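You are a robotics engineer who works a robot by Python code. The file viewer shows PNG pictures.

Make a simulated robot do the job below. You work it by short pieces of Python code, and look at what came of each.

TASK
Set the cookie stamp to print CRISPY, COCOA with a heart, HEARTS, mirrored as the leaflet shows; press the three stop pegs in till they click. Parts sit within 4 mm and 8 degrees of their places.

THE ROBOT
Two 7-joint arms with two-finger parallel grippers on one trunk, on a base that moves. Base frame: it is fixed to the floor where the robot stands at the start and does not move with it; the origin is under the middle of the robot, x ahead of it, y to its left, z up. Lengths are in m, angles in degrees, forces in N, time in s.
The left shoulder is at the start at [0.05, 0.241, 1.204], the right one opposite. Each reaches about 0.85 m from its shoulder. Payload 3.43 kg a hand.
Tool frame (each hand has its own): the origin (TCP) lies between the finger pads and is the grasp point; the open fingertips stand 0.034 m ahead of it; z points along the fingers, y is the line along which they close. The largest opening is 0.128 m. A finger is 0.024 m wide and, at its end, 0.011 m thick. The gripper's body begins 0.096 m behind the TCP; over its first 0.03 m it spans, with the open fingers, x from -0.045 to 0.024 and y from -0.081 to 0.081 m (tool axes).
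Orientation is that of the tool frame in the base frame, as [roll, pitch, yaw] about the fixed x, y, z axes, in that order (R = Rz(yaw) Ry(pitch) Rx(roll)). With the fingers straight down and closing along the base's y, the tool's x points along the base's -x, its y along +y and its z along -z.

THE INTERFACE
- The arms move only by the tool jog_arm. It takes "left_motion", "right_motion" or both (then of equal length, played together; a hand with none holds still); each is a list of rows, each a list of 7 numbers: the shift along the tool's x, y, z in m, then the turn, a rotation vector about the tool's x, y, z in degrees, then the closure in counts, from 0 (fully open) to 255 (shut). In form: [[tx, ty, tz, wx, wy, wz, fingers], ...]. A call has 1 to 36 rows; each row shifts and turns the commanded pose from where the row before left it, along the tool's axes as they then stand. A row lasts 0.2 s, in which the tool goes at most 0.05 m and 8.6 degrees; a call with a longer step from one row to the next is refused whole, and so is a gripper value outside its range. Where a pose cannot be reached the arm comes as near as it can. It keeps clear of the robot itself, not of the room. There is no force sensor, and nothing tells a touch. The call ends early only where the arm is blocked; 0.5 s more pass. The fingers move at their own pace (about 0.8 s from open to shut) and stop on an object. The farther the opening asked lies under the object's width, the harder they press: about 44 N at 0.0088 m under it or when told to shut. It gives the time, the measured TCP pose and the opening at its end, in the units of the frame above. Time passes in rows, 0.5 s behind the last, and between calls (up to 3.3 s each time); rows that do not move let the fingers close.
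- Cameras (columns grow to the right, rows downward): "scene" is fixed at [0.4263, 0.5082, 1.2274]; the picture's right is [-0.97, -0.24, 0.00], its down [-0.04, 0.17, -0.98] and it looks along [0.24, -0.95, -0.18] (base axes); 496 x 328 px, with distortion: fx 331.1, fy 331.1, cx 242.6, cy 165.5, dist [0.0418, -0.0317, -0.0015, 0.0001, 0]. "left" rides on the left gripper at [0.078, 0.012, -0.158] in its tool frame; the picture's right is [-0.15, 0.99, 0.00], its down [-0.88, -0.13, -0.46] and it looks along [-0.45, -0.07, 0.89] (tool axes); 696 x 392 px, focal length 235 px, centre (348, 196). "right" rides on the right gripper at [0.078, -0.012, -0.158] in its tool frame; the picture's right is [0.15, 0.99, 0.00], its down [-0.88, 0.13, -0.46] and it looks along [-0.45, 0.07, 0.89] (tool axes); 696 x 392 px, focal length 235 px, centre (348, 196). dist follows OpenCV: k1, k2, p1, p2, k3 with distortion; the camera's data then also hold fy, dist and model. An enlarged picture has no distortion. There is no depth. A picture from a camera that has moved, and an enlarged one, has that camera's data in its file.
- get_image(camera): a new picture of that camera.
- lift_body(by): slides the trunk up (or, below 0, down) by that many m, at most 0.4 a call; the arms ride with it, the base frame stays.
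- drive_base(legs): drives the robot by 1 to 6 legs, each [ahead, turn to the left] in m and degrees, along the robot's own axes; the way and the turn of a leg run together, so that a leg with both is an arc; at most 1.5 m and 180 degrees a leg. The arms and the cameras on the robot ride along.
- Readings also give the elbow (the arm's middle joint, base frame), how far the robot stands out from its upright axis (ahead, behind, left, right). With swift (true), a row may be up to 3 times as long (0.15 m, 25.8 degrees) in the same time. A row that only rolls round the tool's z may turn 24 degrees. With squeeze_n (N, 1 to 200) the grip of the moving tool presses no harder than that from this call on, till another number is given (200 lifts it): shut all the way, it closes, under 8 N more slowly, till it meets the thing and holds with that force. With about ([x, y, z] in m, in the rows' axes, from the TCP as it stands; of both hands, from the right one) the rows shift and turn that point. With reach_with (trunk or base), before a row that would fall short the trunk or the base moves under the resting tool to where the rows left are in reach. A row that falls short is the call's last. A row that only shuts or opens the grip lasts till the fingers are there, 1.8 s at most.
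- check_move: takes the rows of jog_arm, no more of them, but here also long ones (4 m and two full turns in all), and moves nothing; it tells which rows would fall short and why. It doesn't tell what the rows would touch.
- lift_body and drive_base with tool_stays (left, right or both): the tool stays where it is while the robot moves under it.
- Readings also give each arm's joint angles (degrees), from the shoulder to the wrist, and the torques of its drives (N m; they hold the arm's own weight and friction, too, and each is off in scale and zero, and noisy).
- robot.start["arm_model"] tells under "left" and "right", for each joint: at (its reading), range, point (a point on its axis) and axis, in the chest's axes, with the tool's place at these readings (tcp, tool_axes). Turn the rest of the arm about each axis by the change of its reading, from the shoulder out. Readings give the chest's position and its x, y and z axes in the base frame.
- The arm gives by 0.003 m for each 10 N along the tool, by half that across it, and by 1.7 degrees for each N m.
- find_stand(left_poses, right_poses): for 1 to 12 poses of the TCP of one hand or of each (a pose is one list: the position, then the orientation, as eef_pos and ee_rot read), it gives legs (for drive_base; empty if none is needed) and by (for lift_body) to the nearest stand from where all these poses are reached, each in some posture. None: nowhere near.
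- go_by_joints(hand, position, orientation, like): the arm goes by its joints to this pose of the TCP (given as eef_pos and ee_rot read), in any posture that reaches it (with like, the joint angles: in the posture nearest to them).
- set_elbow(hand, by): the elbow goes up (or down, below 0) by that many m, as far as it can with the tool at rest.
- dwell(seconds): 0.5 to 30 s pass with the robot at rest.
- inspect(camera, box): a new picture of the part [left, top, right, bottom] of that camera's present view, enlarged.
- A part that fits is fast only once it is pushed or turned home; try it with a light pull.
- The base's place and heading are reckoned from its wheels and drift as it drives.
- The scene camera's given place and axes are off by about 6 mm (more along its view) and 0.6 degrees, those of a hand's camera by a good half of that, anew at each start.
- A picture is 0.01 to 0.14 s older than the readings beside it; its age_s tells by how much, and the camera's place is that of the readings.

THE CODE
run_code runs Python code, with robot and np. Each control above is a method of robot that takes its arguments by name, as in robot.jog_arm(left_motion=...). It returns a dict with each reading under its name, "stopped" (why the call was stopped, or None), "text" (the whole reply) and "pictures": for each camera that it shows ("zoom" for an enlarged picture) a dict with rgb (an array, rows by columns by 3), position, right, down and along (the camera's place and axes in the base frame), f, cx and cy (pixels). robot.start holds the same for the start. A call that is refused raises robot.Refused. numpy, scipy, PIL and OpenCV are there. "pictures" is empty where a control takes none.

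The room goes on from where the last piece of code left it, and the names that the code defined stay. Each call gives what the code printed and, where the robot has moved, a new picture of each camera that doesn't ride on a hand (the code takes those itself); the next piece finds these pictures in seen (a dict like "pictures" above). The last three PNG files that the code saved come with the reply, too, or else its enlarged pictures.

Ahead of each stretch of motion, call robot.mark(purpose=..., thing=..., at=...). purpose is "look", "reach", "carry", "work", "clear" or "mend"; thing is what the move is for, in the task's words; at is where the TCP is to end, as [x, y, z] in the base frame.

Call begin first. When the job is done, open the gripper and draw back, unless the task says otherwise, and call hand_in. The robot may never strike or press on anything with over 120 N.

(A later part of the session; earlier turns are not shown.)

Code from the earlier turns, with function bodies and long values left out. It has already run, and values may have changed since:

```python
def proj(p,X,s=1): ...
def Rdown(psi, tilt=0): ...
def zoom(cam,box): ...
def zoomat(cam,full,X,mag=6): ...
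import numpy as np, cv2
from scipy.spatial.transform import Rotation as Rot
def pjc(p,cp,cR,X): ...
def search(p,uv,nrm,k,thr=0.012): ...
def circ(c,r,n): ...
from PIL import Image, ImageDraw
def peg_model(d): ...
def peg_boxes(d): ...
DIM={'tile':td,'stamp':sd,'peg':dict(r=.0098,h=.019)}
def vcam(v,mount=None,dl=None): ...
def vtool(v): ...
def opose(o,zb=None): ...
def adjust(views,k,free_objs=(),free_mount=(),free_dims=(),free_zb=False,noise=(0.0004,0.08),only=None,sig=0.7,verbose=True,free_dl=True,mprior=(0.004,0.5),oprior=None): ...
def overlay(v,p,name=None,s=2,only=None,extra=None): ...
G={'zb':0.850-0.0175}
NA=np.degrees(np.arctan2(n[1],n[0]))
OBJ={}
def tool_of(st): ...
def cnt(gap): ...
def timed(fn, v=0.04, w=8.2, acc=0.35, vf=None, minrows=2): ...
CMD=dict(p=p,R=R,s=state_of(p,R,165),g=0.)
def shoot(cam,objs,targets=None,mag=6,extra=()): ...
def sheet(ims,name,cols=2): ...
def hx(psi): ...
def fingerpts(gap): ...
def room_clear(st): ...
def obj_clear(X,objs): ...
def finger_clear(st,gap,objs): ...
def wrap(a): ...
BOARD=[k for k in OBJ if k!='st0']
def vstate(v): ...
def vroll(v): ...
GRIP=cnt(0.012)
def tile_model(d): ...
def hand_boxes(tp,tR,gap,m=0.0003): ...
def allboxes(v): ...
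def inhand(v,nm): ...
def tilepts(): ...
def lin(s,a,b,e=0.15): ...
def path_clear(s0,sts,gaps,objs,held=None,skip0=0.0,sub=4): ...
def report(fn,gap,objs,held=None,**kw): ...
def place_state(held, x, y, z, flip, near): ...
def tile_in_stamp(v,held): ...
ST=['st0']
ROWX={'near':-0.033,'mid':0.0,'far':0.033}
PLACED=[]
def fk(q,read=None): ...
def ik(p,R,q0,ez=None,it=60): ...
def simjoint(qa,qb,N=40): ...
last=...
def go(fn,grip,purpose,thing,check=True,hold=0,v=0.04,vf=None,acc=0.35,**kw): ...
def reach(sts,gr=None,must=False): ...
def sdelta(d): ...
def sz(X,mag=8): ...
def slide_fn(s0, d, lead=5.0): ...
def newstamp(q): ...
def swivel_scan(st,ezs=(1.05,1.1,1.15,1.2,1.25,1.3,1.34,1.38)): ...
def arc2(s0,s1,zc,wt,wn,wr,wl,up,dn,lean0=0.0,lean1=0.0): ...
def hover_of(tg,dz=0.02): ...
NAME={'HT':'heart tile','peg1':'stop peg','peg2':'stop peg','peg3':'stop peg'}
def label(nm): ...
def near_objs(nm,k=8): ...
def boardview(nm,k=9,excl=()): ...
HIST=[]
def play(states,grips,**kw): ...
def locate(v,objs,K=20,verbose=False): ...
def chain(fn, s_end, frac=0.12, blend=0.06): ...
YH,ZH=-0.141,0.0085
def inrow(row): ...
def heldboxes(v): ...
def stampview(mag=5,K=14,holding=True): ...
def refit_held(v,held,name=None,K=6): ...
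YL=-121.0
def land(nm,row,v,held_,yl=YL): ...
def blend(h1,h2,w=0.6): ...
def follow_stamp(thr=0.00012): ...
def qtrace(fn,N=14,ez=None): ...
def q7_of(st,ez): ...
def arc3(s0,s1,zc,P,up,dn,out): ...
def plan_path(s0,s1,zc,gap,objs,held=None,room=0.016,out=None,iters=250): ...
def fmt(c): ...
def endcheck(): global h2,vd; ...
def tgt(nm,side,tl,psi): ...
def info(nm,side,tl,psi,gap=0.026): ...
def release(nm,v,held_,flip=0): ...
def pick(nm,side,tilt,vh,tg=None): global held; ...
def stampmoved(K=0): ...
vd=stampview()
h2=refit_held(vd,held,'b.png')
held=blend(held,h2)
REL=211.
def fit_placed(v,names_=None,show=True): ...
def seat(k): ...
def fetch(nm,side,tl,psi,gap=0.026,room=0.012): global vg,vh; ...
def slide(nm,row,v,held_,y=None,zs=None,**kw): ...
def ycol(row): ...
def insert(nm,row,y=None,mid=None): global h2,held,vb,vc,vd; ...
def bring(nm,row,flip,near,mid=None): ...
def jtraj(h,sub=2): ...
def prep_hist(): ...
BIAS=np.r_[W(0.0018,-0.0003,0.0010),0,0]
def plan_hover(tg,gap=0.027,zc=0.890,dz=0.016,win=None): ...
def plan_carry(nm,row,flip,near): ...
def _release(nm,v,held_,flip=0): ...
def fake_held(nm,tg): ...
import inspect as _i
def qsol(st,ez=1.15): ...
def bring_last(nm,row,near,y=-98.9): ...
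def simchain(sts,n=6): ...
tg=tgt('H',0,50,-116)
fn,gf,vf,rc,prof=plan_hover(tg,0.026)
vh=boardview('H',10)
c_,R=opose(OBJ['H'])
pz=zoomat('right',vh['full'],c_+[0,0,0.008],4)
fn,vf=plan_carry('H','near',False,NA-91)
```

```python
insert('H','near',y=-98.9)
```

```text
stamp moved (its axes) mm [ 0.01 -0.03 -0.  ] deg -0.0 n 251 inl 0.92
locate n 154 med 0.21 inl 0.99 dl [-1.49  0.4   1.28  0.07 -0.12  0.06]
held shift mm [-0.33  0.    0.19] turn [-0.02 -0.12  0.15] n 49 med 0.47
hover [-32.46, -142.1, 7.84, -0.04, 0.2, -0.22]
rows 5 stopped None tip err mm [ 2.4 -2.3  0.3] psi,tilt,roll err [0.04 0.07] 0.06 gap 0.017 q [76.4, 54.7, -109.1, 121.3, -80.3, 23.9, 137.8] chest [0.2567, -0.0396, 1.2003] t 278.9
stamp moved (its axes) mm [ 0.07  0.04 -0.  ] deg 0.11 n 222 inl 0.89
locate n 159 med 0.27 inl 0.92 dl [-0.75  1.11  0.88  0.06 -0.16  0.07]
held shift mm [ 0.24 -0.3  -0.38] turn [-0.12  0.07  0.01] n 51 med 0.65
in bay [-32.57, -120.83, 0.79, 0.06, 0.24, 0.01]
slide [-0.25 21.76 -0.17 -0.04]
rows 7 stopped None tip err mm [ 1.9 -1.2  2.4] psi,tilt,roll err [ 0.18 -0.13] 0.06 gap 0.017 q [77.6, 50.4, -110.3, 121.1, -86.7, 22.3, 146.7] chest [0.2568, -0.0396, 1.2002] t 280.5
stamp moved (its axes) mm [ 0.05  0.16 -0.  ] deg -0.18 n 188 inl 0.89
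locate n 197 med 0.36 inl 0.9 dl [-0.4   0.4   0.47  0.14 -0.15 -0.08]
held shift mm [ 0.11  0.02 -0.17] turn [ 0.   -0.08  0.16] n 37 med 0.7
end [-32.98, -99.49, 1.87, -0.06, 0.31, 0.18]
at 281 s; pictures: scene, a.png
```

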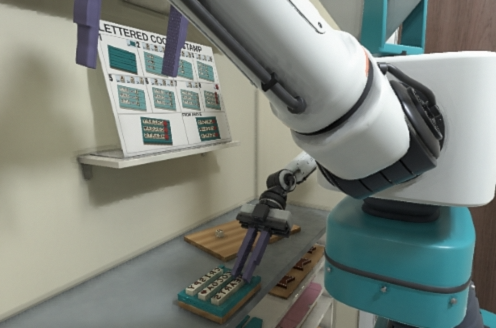

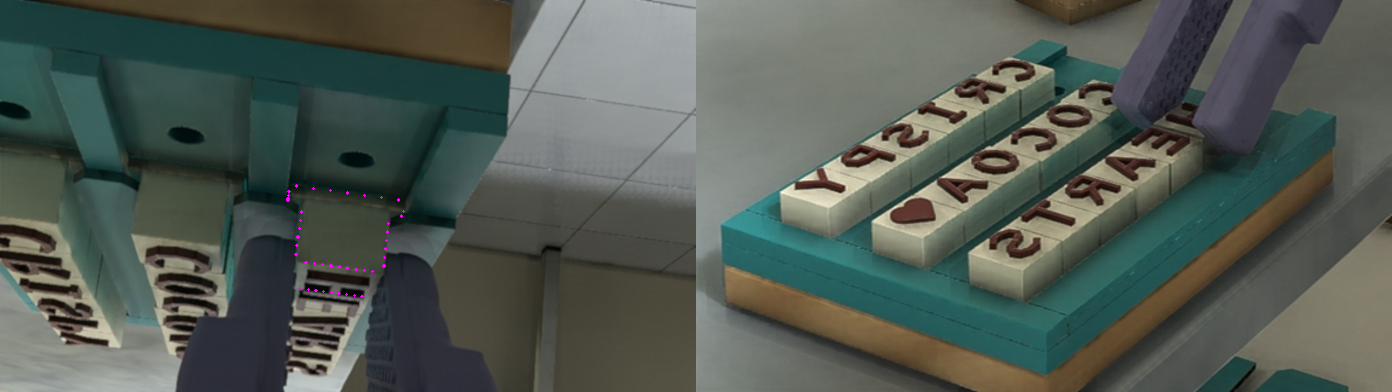

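```python
cur=tile_in_stamp(vd,h2); OBJ['Hp']=dict(kind='tile',q=np.zeros(4)); OBJ['Hp']['in']=[cur[0]/1000,cur[1]/1000,0]; PLACED.append('Hp'); seat('Hp')
robot.mark(purpose='clear',thing=label('H'),at=CMD['p'].tolist())
s=CMD['s'].copy(); play([s-[0,0,0.0002*i,0,0] for i in (1,2,2)],[REL]*3); follow_stamp(); LOW=0.0083
print(G)
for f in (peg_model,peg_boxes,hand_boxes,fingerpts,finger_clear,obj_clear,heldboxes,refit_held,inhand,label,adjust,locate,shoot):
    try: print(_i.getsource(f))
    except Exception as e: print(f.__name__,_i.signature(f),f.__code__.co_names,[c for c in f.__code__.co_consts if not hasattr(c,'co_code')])
print({k:OBJ[k] for k in ('peg1','peg2','peg3')})
```

```text
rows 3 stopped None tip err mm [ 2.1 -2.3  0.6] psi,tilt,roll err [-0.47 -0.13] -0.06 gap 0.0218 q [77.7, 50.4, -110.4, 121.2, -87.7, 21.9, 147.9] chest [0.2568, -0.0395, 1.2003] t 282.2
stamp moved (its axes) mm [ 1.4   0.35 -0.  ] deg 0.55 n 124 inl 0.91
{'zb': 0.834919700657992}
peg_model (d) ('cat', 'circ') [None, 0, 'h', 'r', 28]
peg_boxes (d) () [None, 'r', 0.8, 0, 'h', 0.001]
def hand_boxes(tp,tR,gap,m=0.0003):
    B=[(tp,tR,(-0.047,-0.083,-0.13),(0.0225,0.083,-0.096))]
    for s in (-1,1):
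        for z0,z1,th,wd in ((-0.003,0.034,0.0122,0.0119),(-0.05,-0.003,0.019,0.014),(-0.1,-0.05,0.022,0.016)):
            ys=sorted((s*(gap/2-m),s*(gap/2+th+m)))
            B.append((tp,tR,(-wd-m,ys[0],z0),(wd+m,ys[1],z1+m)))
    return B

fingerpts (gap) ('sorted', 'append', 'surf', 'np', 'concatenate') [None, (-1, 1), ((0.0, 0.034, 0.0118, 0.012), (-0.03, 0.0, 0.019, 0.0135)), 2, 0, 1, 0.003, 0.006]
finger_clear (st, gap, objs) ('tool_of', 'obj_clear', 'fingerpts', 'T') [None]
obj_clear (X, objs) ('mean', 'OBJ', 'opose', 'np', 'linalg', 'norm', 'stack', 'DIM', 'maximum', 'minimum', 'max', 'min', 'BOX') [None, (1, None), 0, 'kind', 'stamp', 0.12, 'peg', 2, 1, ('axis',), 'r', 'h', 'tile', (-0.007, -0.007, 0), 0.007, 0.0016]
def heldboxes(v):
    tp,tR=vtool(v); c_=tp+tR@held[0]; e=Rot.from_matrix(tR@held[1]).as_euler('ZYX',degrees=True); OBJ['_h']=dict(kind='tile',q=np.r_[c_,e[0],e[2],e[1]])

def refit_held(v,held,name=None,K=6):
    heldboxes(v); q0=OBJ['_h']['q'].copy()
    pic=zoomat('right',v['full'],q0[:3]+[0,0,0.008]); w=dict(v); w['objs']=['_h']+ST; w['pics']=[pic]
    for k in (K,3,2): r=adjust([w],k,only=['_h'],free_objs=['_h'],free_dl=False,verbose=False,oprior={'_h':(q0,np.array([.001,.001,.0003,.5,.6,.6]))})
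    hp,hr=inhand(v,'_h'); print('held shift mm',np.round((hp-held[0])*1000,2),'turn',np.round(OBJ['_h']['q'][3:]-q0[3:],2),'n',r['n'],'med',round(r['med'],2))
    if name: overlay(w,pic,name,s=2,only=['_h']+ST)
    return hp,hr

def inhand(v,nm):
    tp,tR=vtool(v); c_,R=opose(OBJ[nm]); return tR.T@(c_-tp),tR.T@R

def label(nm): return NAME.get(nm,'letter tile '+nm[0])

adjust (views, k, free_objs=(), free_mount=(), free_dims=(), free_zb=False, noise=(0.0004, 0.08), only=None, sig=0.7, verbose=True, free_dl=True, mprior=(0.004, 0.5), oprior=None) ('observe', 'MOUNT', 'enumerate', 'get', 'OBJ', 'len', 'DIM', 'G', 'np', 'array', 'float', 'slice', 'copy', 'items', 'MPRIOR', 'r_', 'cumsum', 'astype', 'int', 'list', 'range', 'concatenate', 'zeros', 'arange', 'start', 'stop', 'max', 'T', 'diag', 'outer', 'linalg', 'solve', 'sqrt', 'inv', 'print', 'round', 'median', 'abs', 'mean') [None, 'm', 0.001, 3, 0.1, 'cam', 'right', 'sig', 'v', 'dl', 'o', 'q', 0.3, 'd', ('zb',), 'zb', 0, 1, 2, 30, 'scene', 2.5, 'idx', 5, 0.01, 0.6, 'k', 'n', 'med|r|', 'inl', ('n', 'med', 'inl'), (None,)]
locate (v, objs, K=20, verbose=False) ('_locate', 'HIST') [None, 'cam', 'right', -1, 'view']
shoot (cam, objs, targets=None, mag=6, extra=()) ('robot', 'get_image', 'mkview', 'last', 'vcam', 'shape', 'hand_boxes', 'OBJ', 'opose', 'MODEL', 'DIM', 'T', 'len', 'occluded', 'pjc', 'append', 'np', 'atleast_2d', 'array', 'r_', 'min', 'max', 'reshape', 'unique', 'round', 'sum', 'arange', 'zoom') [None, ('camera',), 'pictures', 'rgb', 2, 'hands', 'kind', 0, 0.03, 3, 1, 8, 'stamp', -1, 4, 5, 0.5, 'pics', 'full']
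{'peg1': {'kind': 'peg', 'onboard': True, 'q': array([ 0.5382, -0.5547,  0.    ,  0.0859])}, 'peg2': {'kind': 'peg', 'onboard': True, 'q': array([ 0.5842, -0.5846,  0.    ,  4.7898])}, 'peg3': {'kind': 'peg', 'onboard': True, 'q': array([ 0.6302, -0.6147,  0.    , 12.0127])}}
at 282 s; pictures: scene, 1198_zoom.png
```

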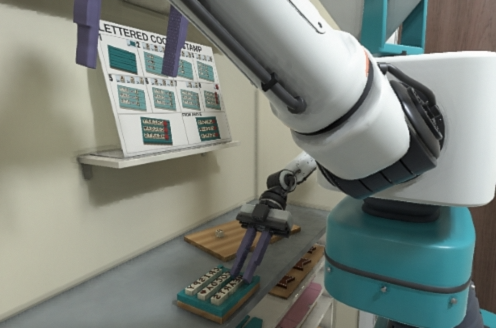

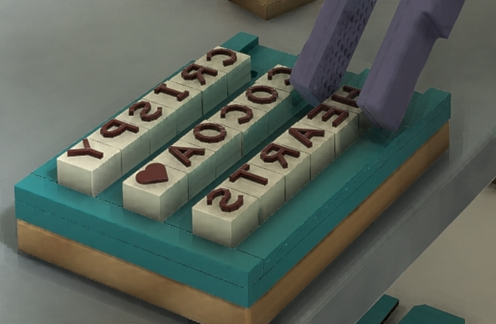

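```python
print(DIM); print(len(HIST), HIST[-1].keys())
best=[]
for i,h in enumerate(HIST):
    v=h.get('view')
    if v is None: continue
    for j,p in enumerate(v['pics']):
        for k in ('peg1','peg2','peg3'):
            X=opose(OBJ[k])[0]+[0,0,0.01]; d=(X-np.array(p['position']))@np.array(p['along'])
            if d<0.02: continue
            u,w=proj(p,X)[0]
            if 60<u<636 and 50<w<342: best.append((p['f']/d,i,j,k,u,w))
best.sort(reverse=True); print(len(best),[ (round(b[0]),)+b[1:4] for b in best[:12]])
ims=[]; used=set()
for b in best:
    if (b[1],b[2]) in used: continue
    used.add((b[1],b[2])); ims.append(Image.fromarray(np.asarray(HIST[b[1]]['view']['pics'][b[2]]['rgb'])))
    if len(ims)==4: break
sheet(ims,'a.png')
p=zoom('scene',[185,80,235,125]); Image.fromarray(np.asarray(p['rgb'])).resize((992,int(992*p['rgb'].shape[0]/p['rgb'].shape[1])),Image.LANCZOS).save('b.png')
```

```text
{'tile': {'a': 0.009, 'b': 0.009, 'h': 0.016158143784704013, 'fl': 0.012046575011617171, 'hf': 0.0017413503659414167}, 'stamp': {'P': 0.03302524535377931, 'g': 0.009552573179695049, 'w': 0.012628879527551718, 'Ll': 0.10832216665098783, 'cx': 0.003996744242243829, 'cw': 0.0030171586282937354, 'Lt': 0.14605986456499562, 'e': 0.009805770603541568, 'W': 0.055944415573726355, 'ht': 0.006560612540123034, 'hw': 0.003971247350212223, 'Lh': 0.1205680097146743, 'rh': 0.0034805000797052503}, 'peg': {'r': 0.010193844601824332, 'h': 0.018575165651326622}}
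104 dict_keys(['s0', 'q0', 'e0', 'states', 'q1', 'e1', 'read'])
35 [(9073, 86, 2, 'peg3'), (8140, 85, 2, 'peg3'), (7642, 86, 4, 'peg2'), (7383, 5, 3, 'peg2'), (6979, 85, 4, 'peg2'), (6785, 4, 2, 'peg2'), (6604, 86, 5, 'peg1'), (6516, 5, 4, 'peg3'), (6491, 68, 1, 'peg2'), (6110, 85, 5, 'peg1'), (6054, 67, 1, 'peg2'), (6049, 4, 3, 'peg3')]
at 282 s; pictures: a.png, b.png
```

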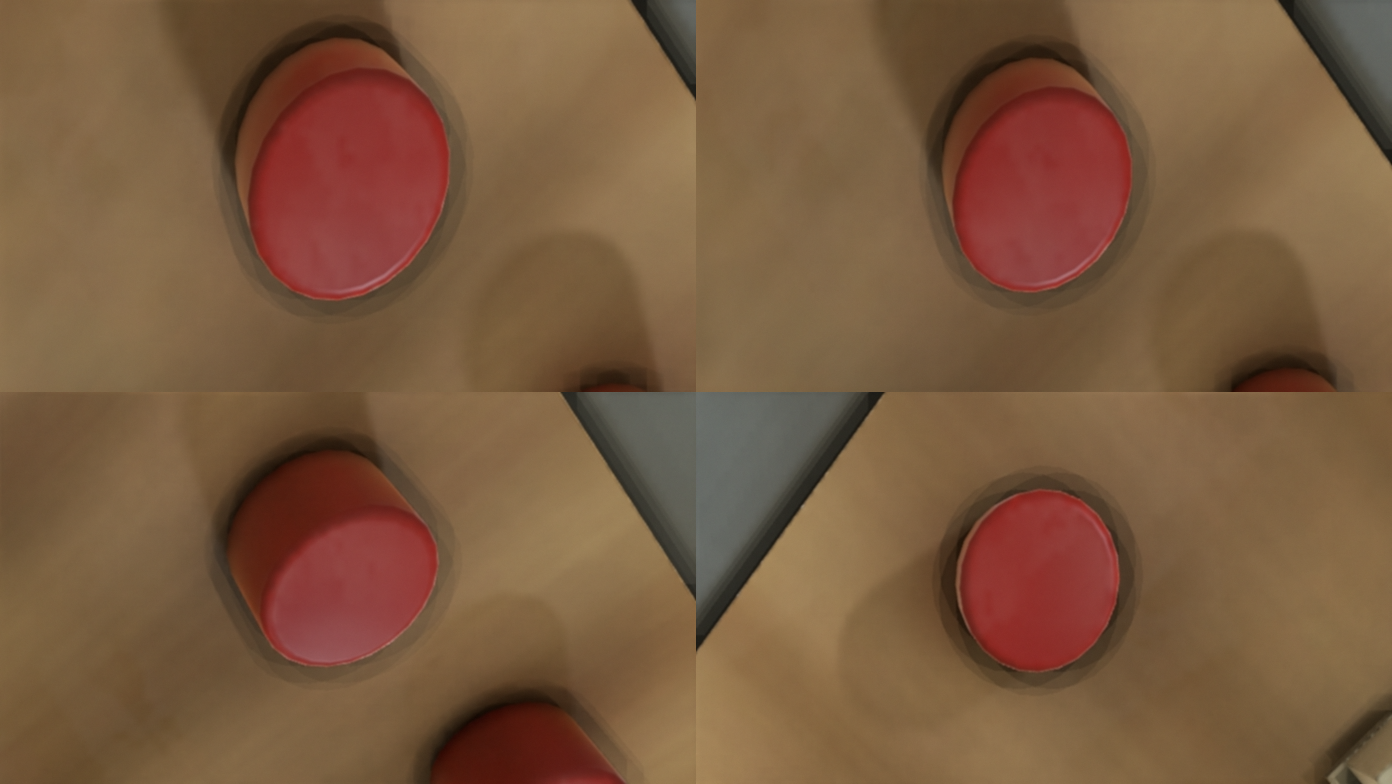

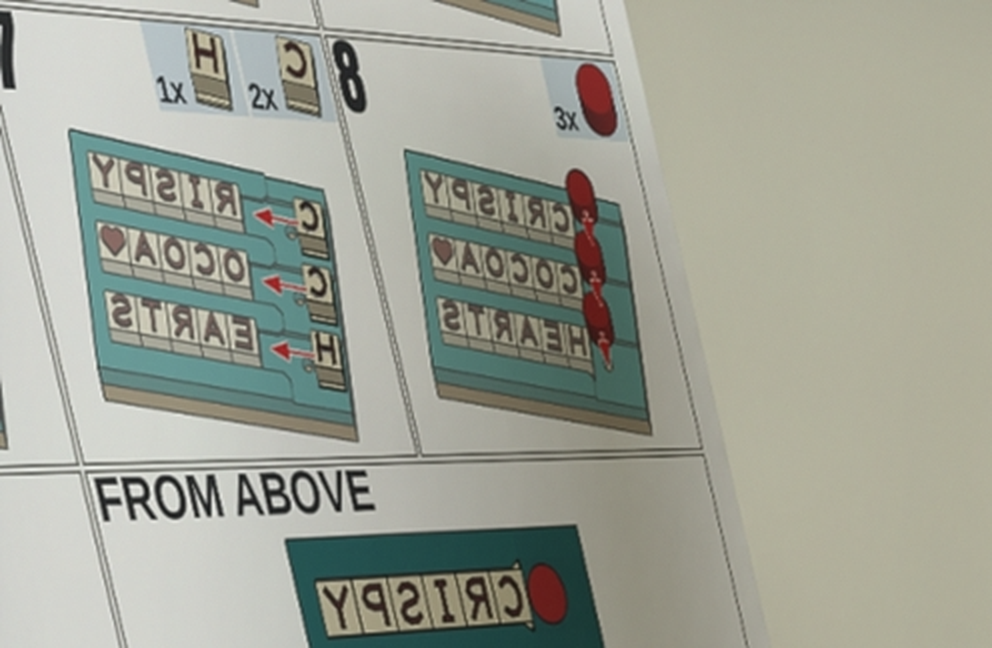

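```python
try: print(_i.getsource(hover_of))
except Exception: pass
print(NAME if 'NAME' in globals() else None, YH,ZH,YL)
for k in ('peg1','peg2','peg3'): NAME[k]='stop peg'
HK=['peg']
def heldboxes(v):
    tp,tR=vtool(v); c_=tp+tR@held[0]; e=Rot.from_matrix(tR@held[1]).as_euler('ZYX',degrees=True); OBJ['_h']=dict(kind=HK[0],q=np.r_[c_,e[0],e[2],e[1]])
POFF=0.003
def peg_tg(nm,psi):
    c_,R=opose(OBJ[nm]); p=c_-POFF*hx(psi)+[0,0,0.0083]; return np.r_[p,psi,0.0]
for k in ('peg1','peg2','peg3'):
    for psi in (0,30,60,89):
        tg=peg_tg(k,NA+psi); f=finger_clear(tg,0.028,[o for o in BOARD if o!=k])
        print(k,psi,'room',[(round(room_clear(x)[0]*1000),room_clear(x)[1]) for x in (tg,hover_of(tg,.032),tg+[0,0,.045,0,0])],'fingers',round(f[0]*1000,1),f[1],swivel_scan(tg))
print(fmt((hover_of(tg,0.016)-tg)*1000))
for psi in (30,60,89):
    tg=peg_tg('peg1',NA+psi); fn,gf,vf,rc,prof=plan_hover(tg,0.028)
```

```text
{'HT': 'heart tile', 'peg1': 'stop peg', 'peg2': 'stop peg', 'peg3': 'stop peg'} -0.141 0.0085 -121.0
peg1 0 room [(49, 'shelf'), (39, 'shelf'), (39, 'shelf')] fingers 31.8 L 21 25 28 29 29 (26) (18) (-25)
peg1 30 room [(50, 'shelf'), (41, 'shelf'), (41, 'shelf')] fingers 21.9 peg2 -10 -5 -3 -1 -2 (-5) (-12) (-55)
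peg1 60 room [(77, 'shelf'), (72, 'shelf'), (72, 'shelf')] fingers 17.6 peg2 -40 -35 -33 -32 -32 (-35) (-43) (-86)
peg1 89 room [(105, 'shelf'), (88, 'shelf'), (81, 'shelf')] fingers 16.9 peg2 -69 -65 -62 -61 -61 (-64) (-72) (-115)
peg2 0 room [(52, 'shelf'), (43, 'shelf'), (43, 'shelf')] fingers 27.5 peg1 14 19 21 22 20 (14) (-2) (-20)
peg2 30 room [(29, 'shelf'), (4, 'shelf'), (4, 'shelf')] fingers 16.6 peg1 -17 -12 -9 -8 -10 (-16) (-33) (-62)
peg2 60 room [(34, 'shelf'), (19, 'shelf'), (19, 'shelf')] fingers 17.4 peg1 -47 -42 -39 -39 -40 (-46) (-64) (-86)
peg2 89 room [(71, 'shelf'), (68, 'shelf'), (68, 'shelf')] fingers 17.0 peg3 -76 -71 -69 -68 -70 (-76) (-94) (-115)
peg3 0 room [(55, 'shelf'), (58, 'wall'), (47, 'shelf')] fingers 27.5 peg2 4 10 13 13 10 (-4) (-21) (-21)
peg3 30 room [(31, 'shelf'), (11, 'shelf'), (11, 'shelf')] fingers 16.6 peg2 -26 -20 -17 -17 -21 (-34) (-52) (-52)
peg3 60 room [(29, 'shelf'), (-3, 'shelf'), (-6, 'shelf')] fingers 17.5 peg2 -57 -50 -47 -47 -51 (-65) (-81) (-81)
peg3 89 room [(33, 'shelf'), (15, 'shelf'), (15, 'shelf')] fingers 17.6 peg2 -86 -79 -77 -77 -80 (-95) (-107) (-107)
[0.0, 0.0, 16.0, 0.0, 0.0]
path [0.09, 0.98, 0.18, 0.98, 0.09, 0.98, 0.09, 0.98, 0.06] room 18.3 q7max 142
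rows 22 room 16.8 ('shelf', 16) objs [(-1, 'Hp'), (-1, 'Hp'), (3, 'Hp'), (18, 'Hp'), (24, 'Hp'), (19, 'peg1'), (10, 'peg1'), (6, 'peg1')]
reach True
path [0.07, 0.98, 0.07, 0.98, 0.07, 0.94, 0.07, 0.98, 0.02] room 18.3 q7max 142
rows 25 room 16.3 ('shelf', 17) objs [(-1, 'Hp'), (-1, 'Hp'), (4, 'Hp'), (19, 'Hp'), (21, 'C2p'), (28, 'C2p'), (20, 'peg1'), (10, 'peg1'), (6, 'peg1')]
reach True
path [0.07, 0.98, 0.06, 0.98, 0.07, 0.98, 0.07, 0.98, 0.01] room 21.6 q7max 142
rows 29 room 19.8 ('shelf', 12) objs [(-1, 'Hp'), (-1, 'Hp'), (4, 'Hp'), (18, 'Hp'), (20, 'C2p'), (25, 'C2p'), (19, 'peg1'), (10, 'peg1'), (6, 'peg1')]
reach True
at 282 s; pictures: scene
```

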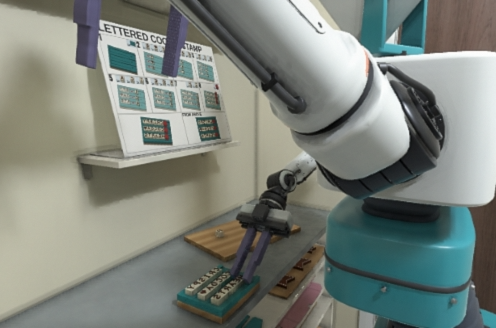

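```python
def peg_hover(nm,psi,gap=0.028):
    global vh
    tg=peg_tg(nm,NA+psi); fn,gf,vf,rc,prof=plan_hover(tg,gap)
    assert rc[0]>0.012 and min(d for d,k in prof[3:])>0.004
    go(fn,gf,'reach','stop peg',vf=vf); follow_stamp()
    vh=boardview(nm,6); print('hover err',fmt((vstate(vh)-CMD['s'])*[1e3,1e3,1e3,1,1]))
    pz=zoomat('right',vh['full'],opose(OBJ[nm])[0]+[0,0,0.012],4)
    sheet([overlay(vh,pz,s=1),Image.fromarray(np.asarray(vh['full']['rgb']))],'a.png')
peg_hover('peg1',30)
```

```text
path [0.09, 0.98, 0.18, 0.98, 0.09, 0.98, 0.09, 0.98, 0.06] room 18.3 q7max 142
rows 22 room 16.8 ('shelf', 16) objs [(-1, 'Hp'), (-1, 'Hp'), (3, 'Hp'), (18, 'Hp'), (24, 'Hp'), (19, 'peg1'), (10, 'peg1'), (6, 'peg1')]
reach True
rows 22 stopped None tip err mm [ 1.7 -3.2  1.8] psi,tilt,roll err [0.05 0.  ] -0.1 gap 0.0279 q [88.2, 75.4, -102.1, 102.8, -93.5, 76.5, -2.1] chest [0.2564, -0.0397, 1.2068] t 287.1
stamp moved (its axes) mm [-0.34  0.03 -0.  ] deg 0.11 n 234 inl 0.97
locate n 133 med 0.44 inl 0.75 dl [-0.13  0.37 -0.01  0.07  0.12 -0.12]
hover err [2.67, -2.65, 1.12, -0.1, 0.14]
at 287 s; pictures: scene, a.png
```

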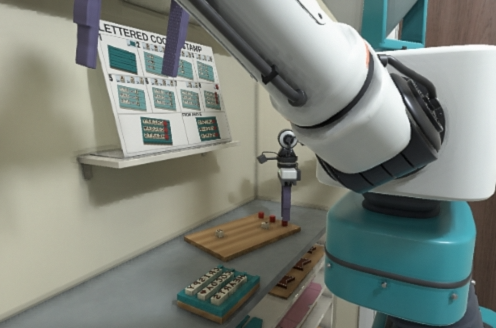

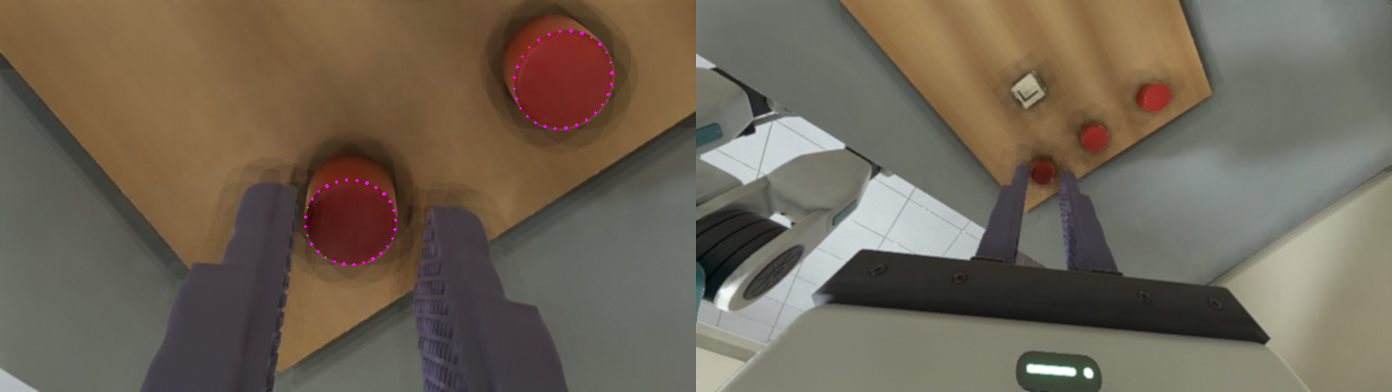

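```python
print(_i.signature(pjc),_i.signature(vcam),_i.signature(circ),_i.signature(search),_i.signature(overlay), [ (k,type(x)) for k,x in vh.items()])
vs=[HIST[i]['view'] for i in (4,5,67,68,85,86)]+[vh]
old={k:OBJ[k]['q'].copy() for k in ('peg1','peg2','peg3')}; d0=dict(DIM['peg'])
for k in (4,2): r=adjust(vs,k,only=['peg1','peg2','peg3'],free_objs=['peg1','peg2','peg3'],free_dims=[('peg','r'),('peg','h')],free_dl=False)
print(DIM['peg'],{k:np.round((OBJ[k]['q']-old[k])[:2]*1000,2) for k in old})
```

```text
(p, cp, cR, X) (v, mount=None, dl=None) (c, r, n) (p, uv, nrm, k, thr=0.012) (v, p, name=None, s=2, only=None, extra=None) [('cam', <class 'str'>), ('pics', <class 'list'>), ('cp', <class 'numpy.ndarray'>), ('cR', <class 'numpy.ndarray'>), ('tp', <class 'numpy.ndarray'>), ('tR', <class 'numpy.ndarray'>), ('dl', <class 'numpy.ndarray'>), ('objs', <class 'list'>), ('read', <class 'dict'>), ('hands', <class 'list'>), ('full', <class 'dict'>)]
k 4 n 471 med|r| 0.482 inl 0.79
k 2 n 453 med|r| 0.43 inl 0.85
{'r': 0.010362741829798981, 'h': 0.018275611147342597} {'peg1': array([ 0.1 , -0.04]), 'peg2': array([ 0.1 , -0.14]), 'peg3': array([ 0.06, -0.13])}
at 287 s; pictures: none, as the robot has not moved
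```

```python
from PIL import ImageDraw
def drawcirc(v,p,c_,specs,s=2,R=np.eye(3)):
    im=Image.fromarray(np.asarray(p['rgb'])); im=im.resize((im.width*s,im.height*s),Image.LANCZOS); d=ImageDraw.Draw(im); cp,cR=vcam(v)
    for (r,z,col) in specs:
        a=np.linspace(0,2*np.pi,48,endpoint=False); X=c_+np.c_[r*np.cos(a),r*np.sin(a),np.full(48,z)]@R.T; uv=pjc(p,cp,cR,X); uv=uv[0] if isinstance(uv,tuple) else uv
        for u,w in uv[:,:2]: u=(u+0.5)*s-0.5; w=(w+0.5)*s-0.5; d.ellipse([u-1.3,w-1.3,u+1.3,w+1.3],fill=col)
    return im
r_,h_=DIM['peg']['r'],DIM['peg']['h']
sp=[(r_,h_,'white'),(r_,0,'cyan'),(r_,0.003,'lime')]
v=HIST[86]['view']; i1=drawcirc(v,v['pics'][5],opose(OBJ['peg1'])[0],sp); 
v=HIST[86]['view']; i2=drawcirc(v,v['pics'][4],opose(OBJ['peg2'])[0],sp)
im=Image.new('RGB',(1400,784)); im.paste(i1.crop((346,0,1046,784)),(0,0)); im.paste(i2.crop((346,0,1046,784)),(700,0)); im.save('a.png')
p=sz(opose(OBJ['peg2'])[0]+[0,0,0.012],8); Image.fromarray(np.asarray(p['rgb'])).resize((992,656),Image.LANCZOS).save('b.png')
```

```text
at 287 s; pictures: a.png, b.png
```

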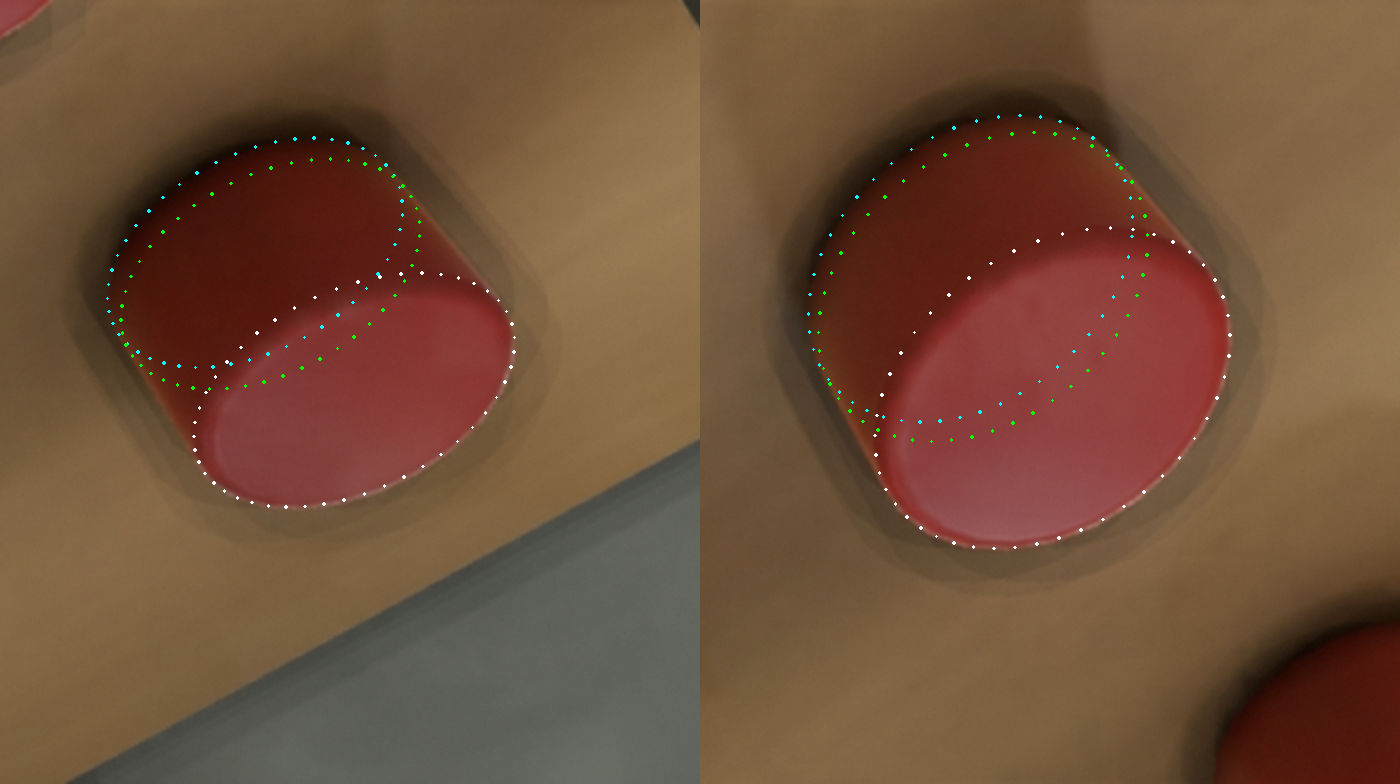

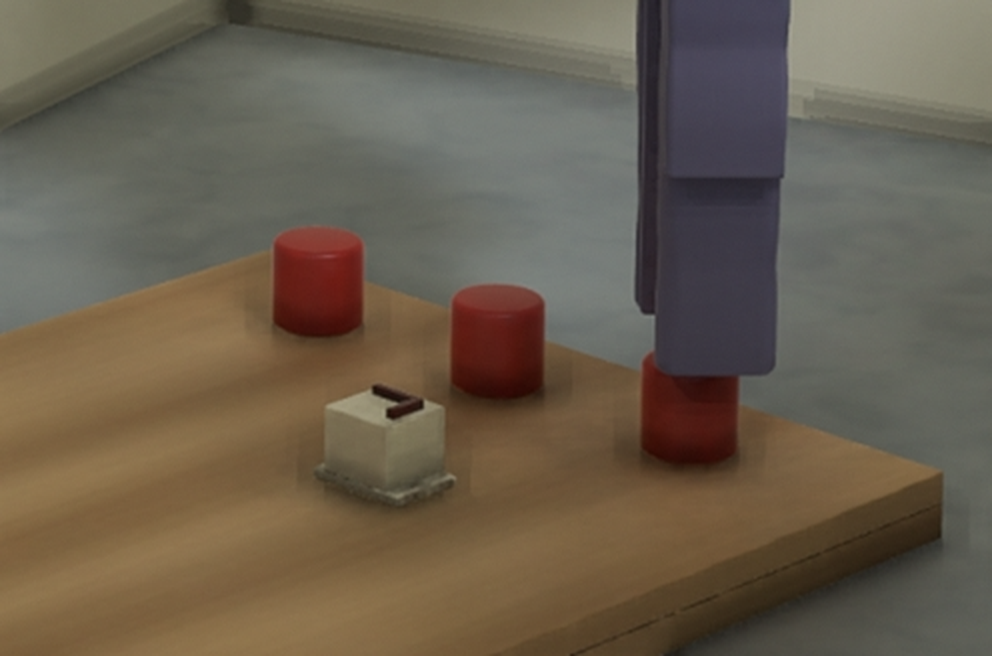

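```python
tp,tR=vtool(vh); gap=last['right_finger_gap']; pz=zoomat('right',vh['full'],tp+tR@np.array([0.012,0,0.024]),6); cp,cR=vcam(vh)
s=2; im=Image.fromarray(np.asarray(pz['rgb'])).resize((1392,784),Image.LANCZOS); d=ImageDraw.Draw(im)
for sg in (-1,1):
    for th,col in ((0,'yellow'),(0.010,'cyan'),(0.011,'lime'),(0.012,'red'),(0.013,'white')):
        X=np.array([[0.012,sg*(gap/2+th),z] for z in np.arange(0.034,0.008,-0.003)]); uv=pjc(pz,cp,cR,X@tR.T+tp); uv=uv[0] if isinstance(uv,tuple) else uv
        for u,w in uv[:,:2]: u=(u+0.5)*s-0.5; w=(w+0.5)*s-0.5; d.ellipse([u-1.5,w-1.5,u+1.5,w+1.5],fill=col)
im.save('a.png'); print(gap)
```

```text
0.0279
at 287 s; pictures: a.png
```

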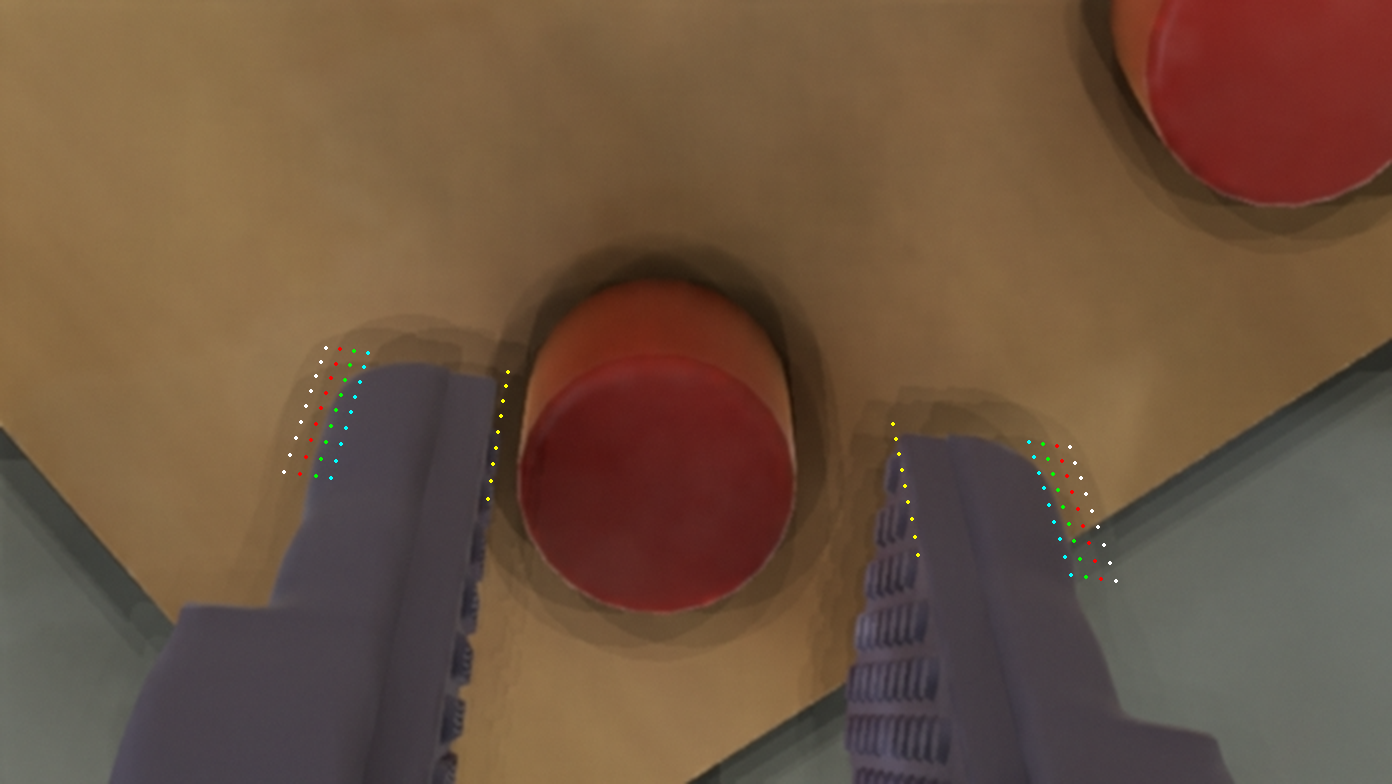

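```python
PLOW=0.0100; PG=cnt(0.010)
def peg_tg(nm,psi):
    c_,R=opose(OBJ[nm]); p=c_-POFF*hx(psi)+[0,0,PLOW]; return np.r_[p,psi,0.0]
def fit_top(v,key,q0,sig,others=(),mag=6,name=None):
    pz=zoomat('right',v['full'],opose(OBJ[key])[0]+[0,0,0.015],mag); w=dict(v); w['objs']=[key]+list(others); w['pics']=[pz]
    for k in (6,3,2): r=adjust([w],k,only=[key],free_objs=[key],free_dl=False,verbose=False,oprior={key:(q0,np.array(sig))})
    return r,pz,w
def peg_pick(nm,vh):
    global held
    act=vstate(vh); tg=peg_tg(nm,act[3]); s0=CMD['s'].copy(); s1=s0+tg-act; s1[2]-=0.0003
    oth=[k for k in BOARD if k!=nm]; gap=last['right_finger_gap']
    fc=finger_clear(tg,gap,oth); print('clear of others',round(fc[0]*1000,1),fc[1],'room',round(room_clear(tg)[0]*1000,1))
    y=Rdown(tg[3],0)[:,1]; d=s1-s0; dy=(d[:3]@y)*y
    def fn(s):
        r=s0+d*s; r[:3]+=dy*(min(1,s/0.5)-s); r[3:]=s0[3:]+d[3:]*min(1,s/0.5); return r
    S=timed(fn,v=0.012); sts=[fn(s) for s in S]; reach(sts,must=True)
    robot.mark(purpose='reach',thing='stop peg',at=tool_of(s1)[0].tolist())
    play(sts+[sts[-1]]*2,[CMD['g']]*(len(sts)+1)+[PG],squeeze_n=40)
    v=boardview(nm,6,excl=[nm]); print('actual-target',np.round((vstate(v)-tg)*[1e3,1e3,1e3,1,1],2),round(vroll(v),2))
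    q0=OBJ[nm]['q'].copy(); q0[3]=vstate(v)[3]-180; OBJ['_g']=dict(kind='peg',onboard=True,q=q0.copy())
    r,pz,w=fit_top(v,'_g',q0,[.001,.001,.001,.01],oth)
    held=inhand(v,'_g'); print('held',np.round(held[0]*1000,2),'moved',np.round((OBJ['_g']['q']-q0)*[1e3,1e3,0,1],2),'n',r['n'],'med',round(r['med'],2),'gap',last['right_finger_gap'])
    drawcirc(v,pz,opose(OBJ['_g'])[0],[(DIM['peg']['r'],DIM['peg']['h'],'white'),(DIM['peg']['r'],0.0008,'cyan')]).save('b.png'); BOARD.remove(nm); return v
vg=peg_pick('peg1',vh)
```

```text
clear of others 21.8 peg2 room 48.9
rows 6 stopped None tip err mm [ 2.  -1.4  1.9] psi,tilt,roll err [0.05 0.14] -0.2 gap 0.0191 q [86.6, 74.8, -102.7, 102.5, -94.4, 74.5, -1.5] chest [0.2564, -0.0397, 1.2068] t 288.6
locate n 102 med 0.29 inl 0.94 dl [-0.25 -0.39 -0.08 -0.03 -0.02 -0.1 ]
actual-target [ 0.66  0.73  0.05  0.01 -0.02] -0.11
held [ 2.12 -0.07 44.05] moved [-0.21  0.61  0.    0.  ] n 20 med 0.23 gap 0.0191
at 289 s; pictures: scene, b.png
```

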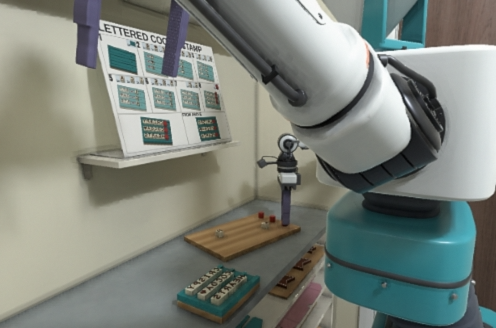

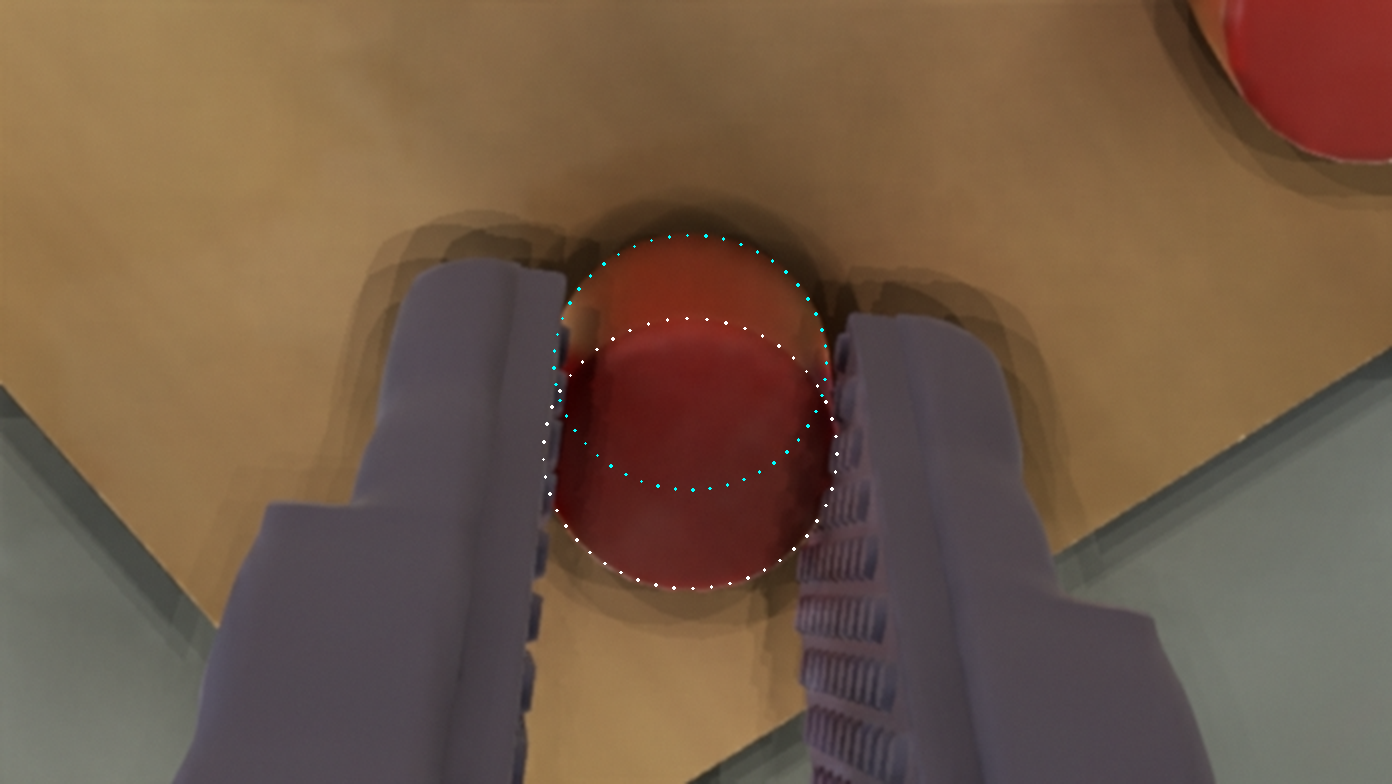

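```python
HY=-DIM['stamp']['Lh']
def peg_carry(row,dy=-0.012,z=0.019,near=90,run=True):
    s0=CMD['s'].copy(); x=ROWX[row]; U=np.array([0,0,0.016,0,0])
    s1=place_state(held,x,HY+dy,z,False,NA+near)-BIAS; sp=place_state(held,x,HY+dy-0.02,z+0.008,False,NA+near)-BIAS
    s1[4]=sp[4]=0.0
    zc=max(s0[2]+0.036,sp[2]+0.002)
    f0=plan_path(s0+U,sp,zc,0.020,None,room=0.018); f1=chain(f0,s1,frac=0.07,blend=0.03)
    fn=lambda s:f1(max(0,(s-0.06)/0.94))-U*max(0,1-s/0.065)
    vf=lambda s:0.009 if s<0.065 else (0.04 if s<0.9 else 0.018)
    hp=(held[0]+held[1]@np.array([0,0,-0.012]),held[1])
    rc,prof=report(lambda s:fn(s)+BIAS,0.020,BOARD+ST+PLACED,hp,vf=vf); S=timed(fn,vf=vf)
    print('first rows',[fmt((fn(s)-s0)[:3]*1000) for s in S[:5]])
    ok=reach([fn(s) for s in S]+[s1+sdelta([0,-dy*1000,-z*1000-15])]); print('reach',ok,'psi',round(s1[3]-NA,1))
    assert ok is True and rc[0]>0.011 and min(d for d,k in prof)>0.0025
    if run: go(fn,PG,'carry','stop peg',vf=vf)
def pegcheck(name='a.png'):
    global vd,h2,cur
    v_=follow_stamp(); vd=stampview(); heldboxes(vd); q0=OBJ['_h']['q'].copy()
    r,pz,w=fit_top(vd,'_h',q0,[.001,.001,.00002,.01,.01,.01],ST); h2=inhand(vd,'_h'); cur=np.array(tile_in_stamp(vd,h2))
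    print('held shift',np.round((h2[0]-held[0])*1000,2),'n',r['n'],'med',round(r['med'],2),'| peg in stamp',fmt(cur),'gap',last['right_finger_gap'])
    c_,R=opose(OBJ['_h']); pz=zoomat('right',vd['full'],c_,5)
    i1=drawcirc(vd,pz,c_,[(DIM['peg']['r'],DIM['peg']['h'],'white'),(DIM['peg']['r'],0.0008,'cyan')],R=R).crop((346,0,1046,784))
    ps=sz(c_+[0,0,0.004],9); i2=Image.fromarray(np.asarray(ps['rgb'])); i2=i2.resize((int(i2.width*784/i2.height),784),Image.LANCZOS); x0=(i2.width-900)//2
    im=Image.new('RGB',(1600,784)); im.paste(i1,(0,0)); im.paste(i2.crop((x0,0,x0+900,784)),(700,0)); im.save(name); return ps
peg_carry('far'); ps=pegcheck()
```

```text
path [0.13, 0.97, 0.13, 0.97, 0.13, 0.97, 0.13, 0.97, 0.0] room 42.2 q7max 13
rows 15 room 40.6 ('shelf', 3) objs [(25, 'peg2'), (25, 'peg2'), (25, 'peg2'), (29, 'peg2'), (26, 'L'), (20, 'st31'), (9, 'st31'), (4, 'st31'), (3, 'st31')]
first rows [[0.0, 0.0, 2.54], [0.0, 0.0, 8.32], [0.0, 0.0, 17.1], [5.73, 19.93, 37.52], [16.16, 56.2, 38.13]]
reach True psi 89.7
rows 15 stopped None tip err mm [ 1.  -1.5  1.2] psi,tilt,roll err [-0.07 -0.1 ] -0.3 gap 0.0191 q [89.4, 20.2, -100.8, 101.7, -92.6, 79.3, -7.8] chest [0.2567, -0.0393, 1.2055] t 291.9
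stamp moved (its axes) mm [ 0.03  0.02 -0.  ] deg -0.0 n 232 inl 0.96
locate n 228 med 0.33 inl 0.85 dl [-0.42  1.02  0.16  0.06 -0.08  0.14]
held shift [ 0.01 -0.01  0.  ] n 20 med 0.28 | peg in stamp [32.61, -131.48, 19.54, -0.07, 0.13, 0.08] gap 0.0191
at 292 s; pictures: scene, a.png
```

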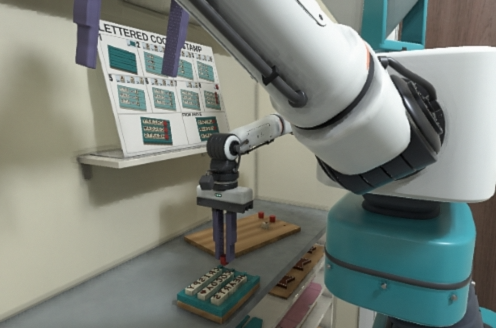

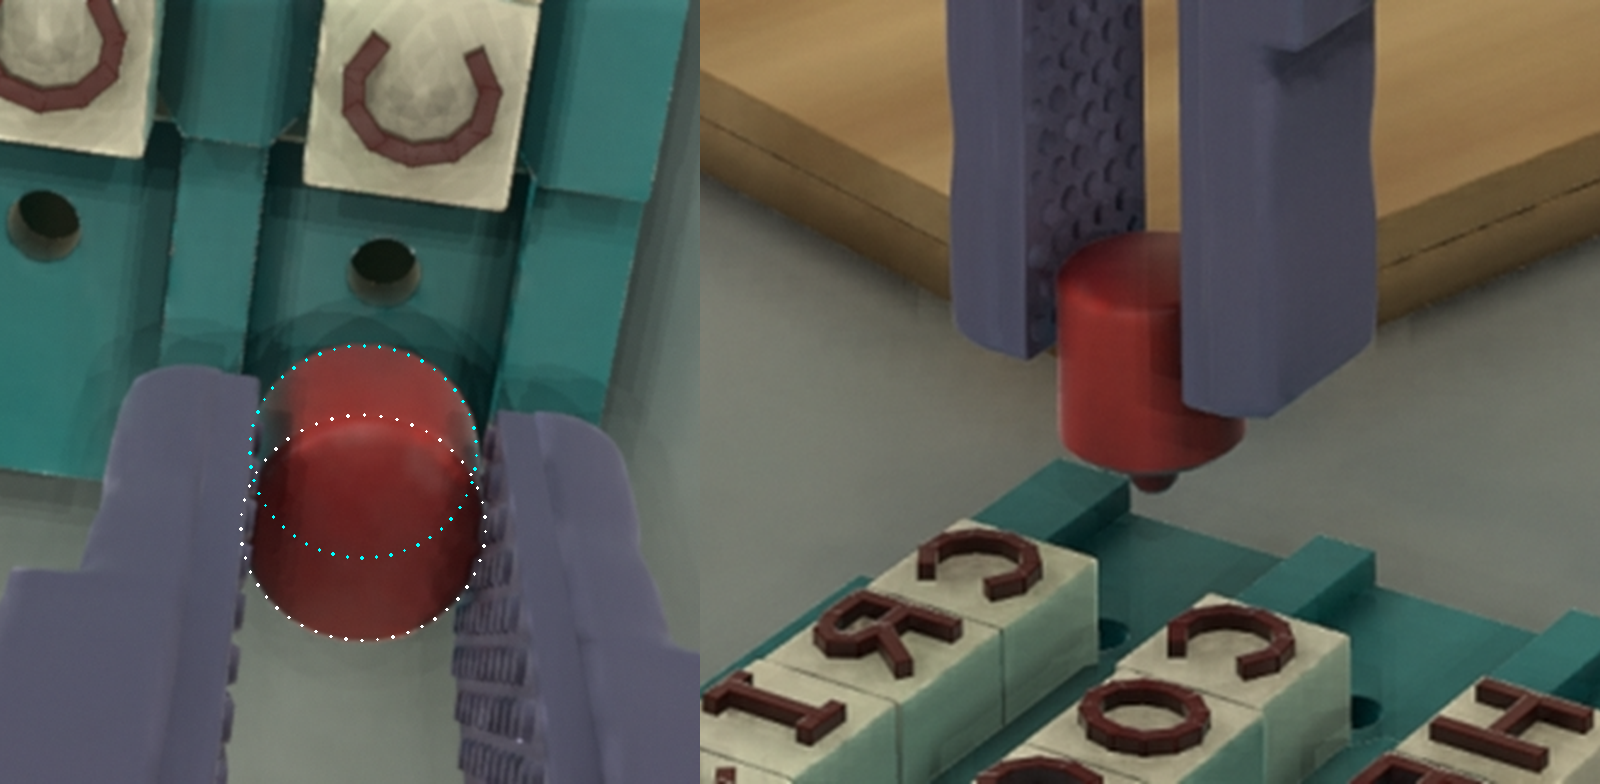

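```python
def peg_down(row,zend=1.2):
    s0=CMD['s'].copy(); d=np.array([ROWX[row]*1000-cur[0],HY*1000-cur[1],zend-cur[2]]); u1=(cur[2]-10.5)/(cur[2]-zend)
    def fn(s):
        u=min(1,s/u1); u=np.sin(u*np.pi/2); return s0+sdelta([d[0]*u,d[1]*u,d[2]*s])
    go(fn,PG,'carry','stop peg',v=0.005,acc=0.6)
T0=np.array(last['right_joint torques'])
peg_down('far'); ps=pegcheck(); print(np.round(np.array(last['right_joint torques'])-T0,2))
```

```text
rows 7 stopped None tip err mm [ 0.  -1.3  5.2] psi,tilt,roll err [-0.17 -0.1 ] -0.2 gap 0.0191 q [87.8, 18.1, -101.6, 99.6, -94.1, 78.2, -7.3] chest [0.2562, -0.0394, 1.2056] t 293.7
stamp moved (its axes) mm [ 0.2  -0.33 -0.  ] deg -0.03 n 205 inl 0.91
locate n 202 med 0.35 inl 0.86 dl [ 0.13  0.97  0.69  0.08 -0.15  0.2 ]
held shift [-0.17 -0.03 -0.  ] n 20 med 0.62 | peg in stamp [32.98, -120.79, 4.78, 0.1, 0.18, 0.03] gap 0.0191
[-2.34 -1.32 -1.98 -0.55 -0.1  -0.05 -0.05]
at 294 s; pictures: scene, a.png
```

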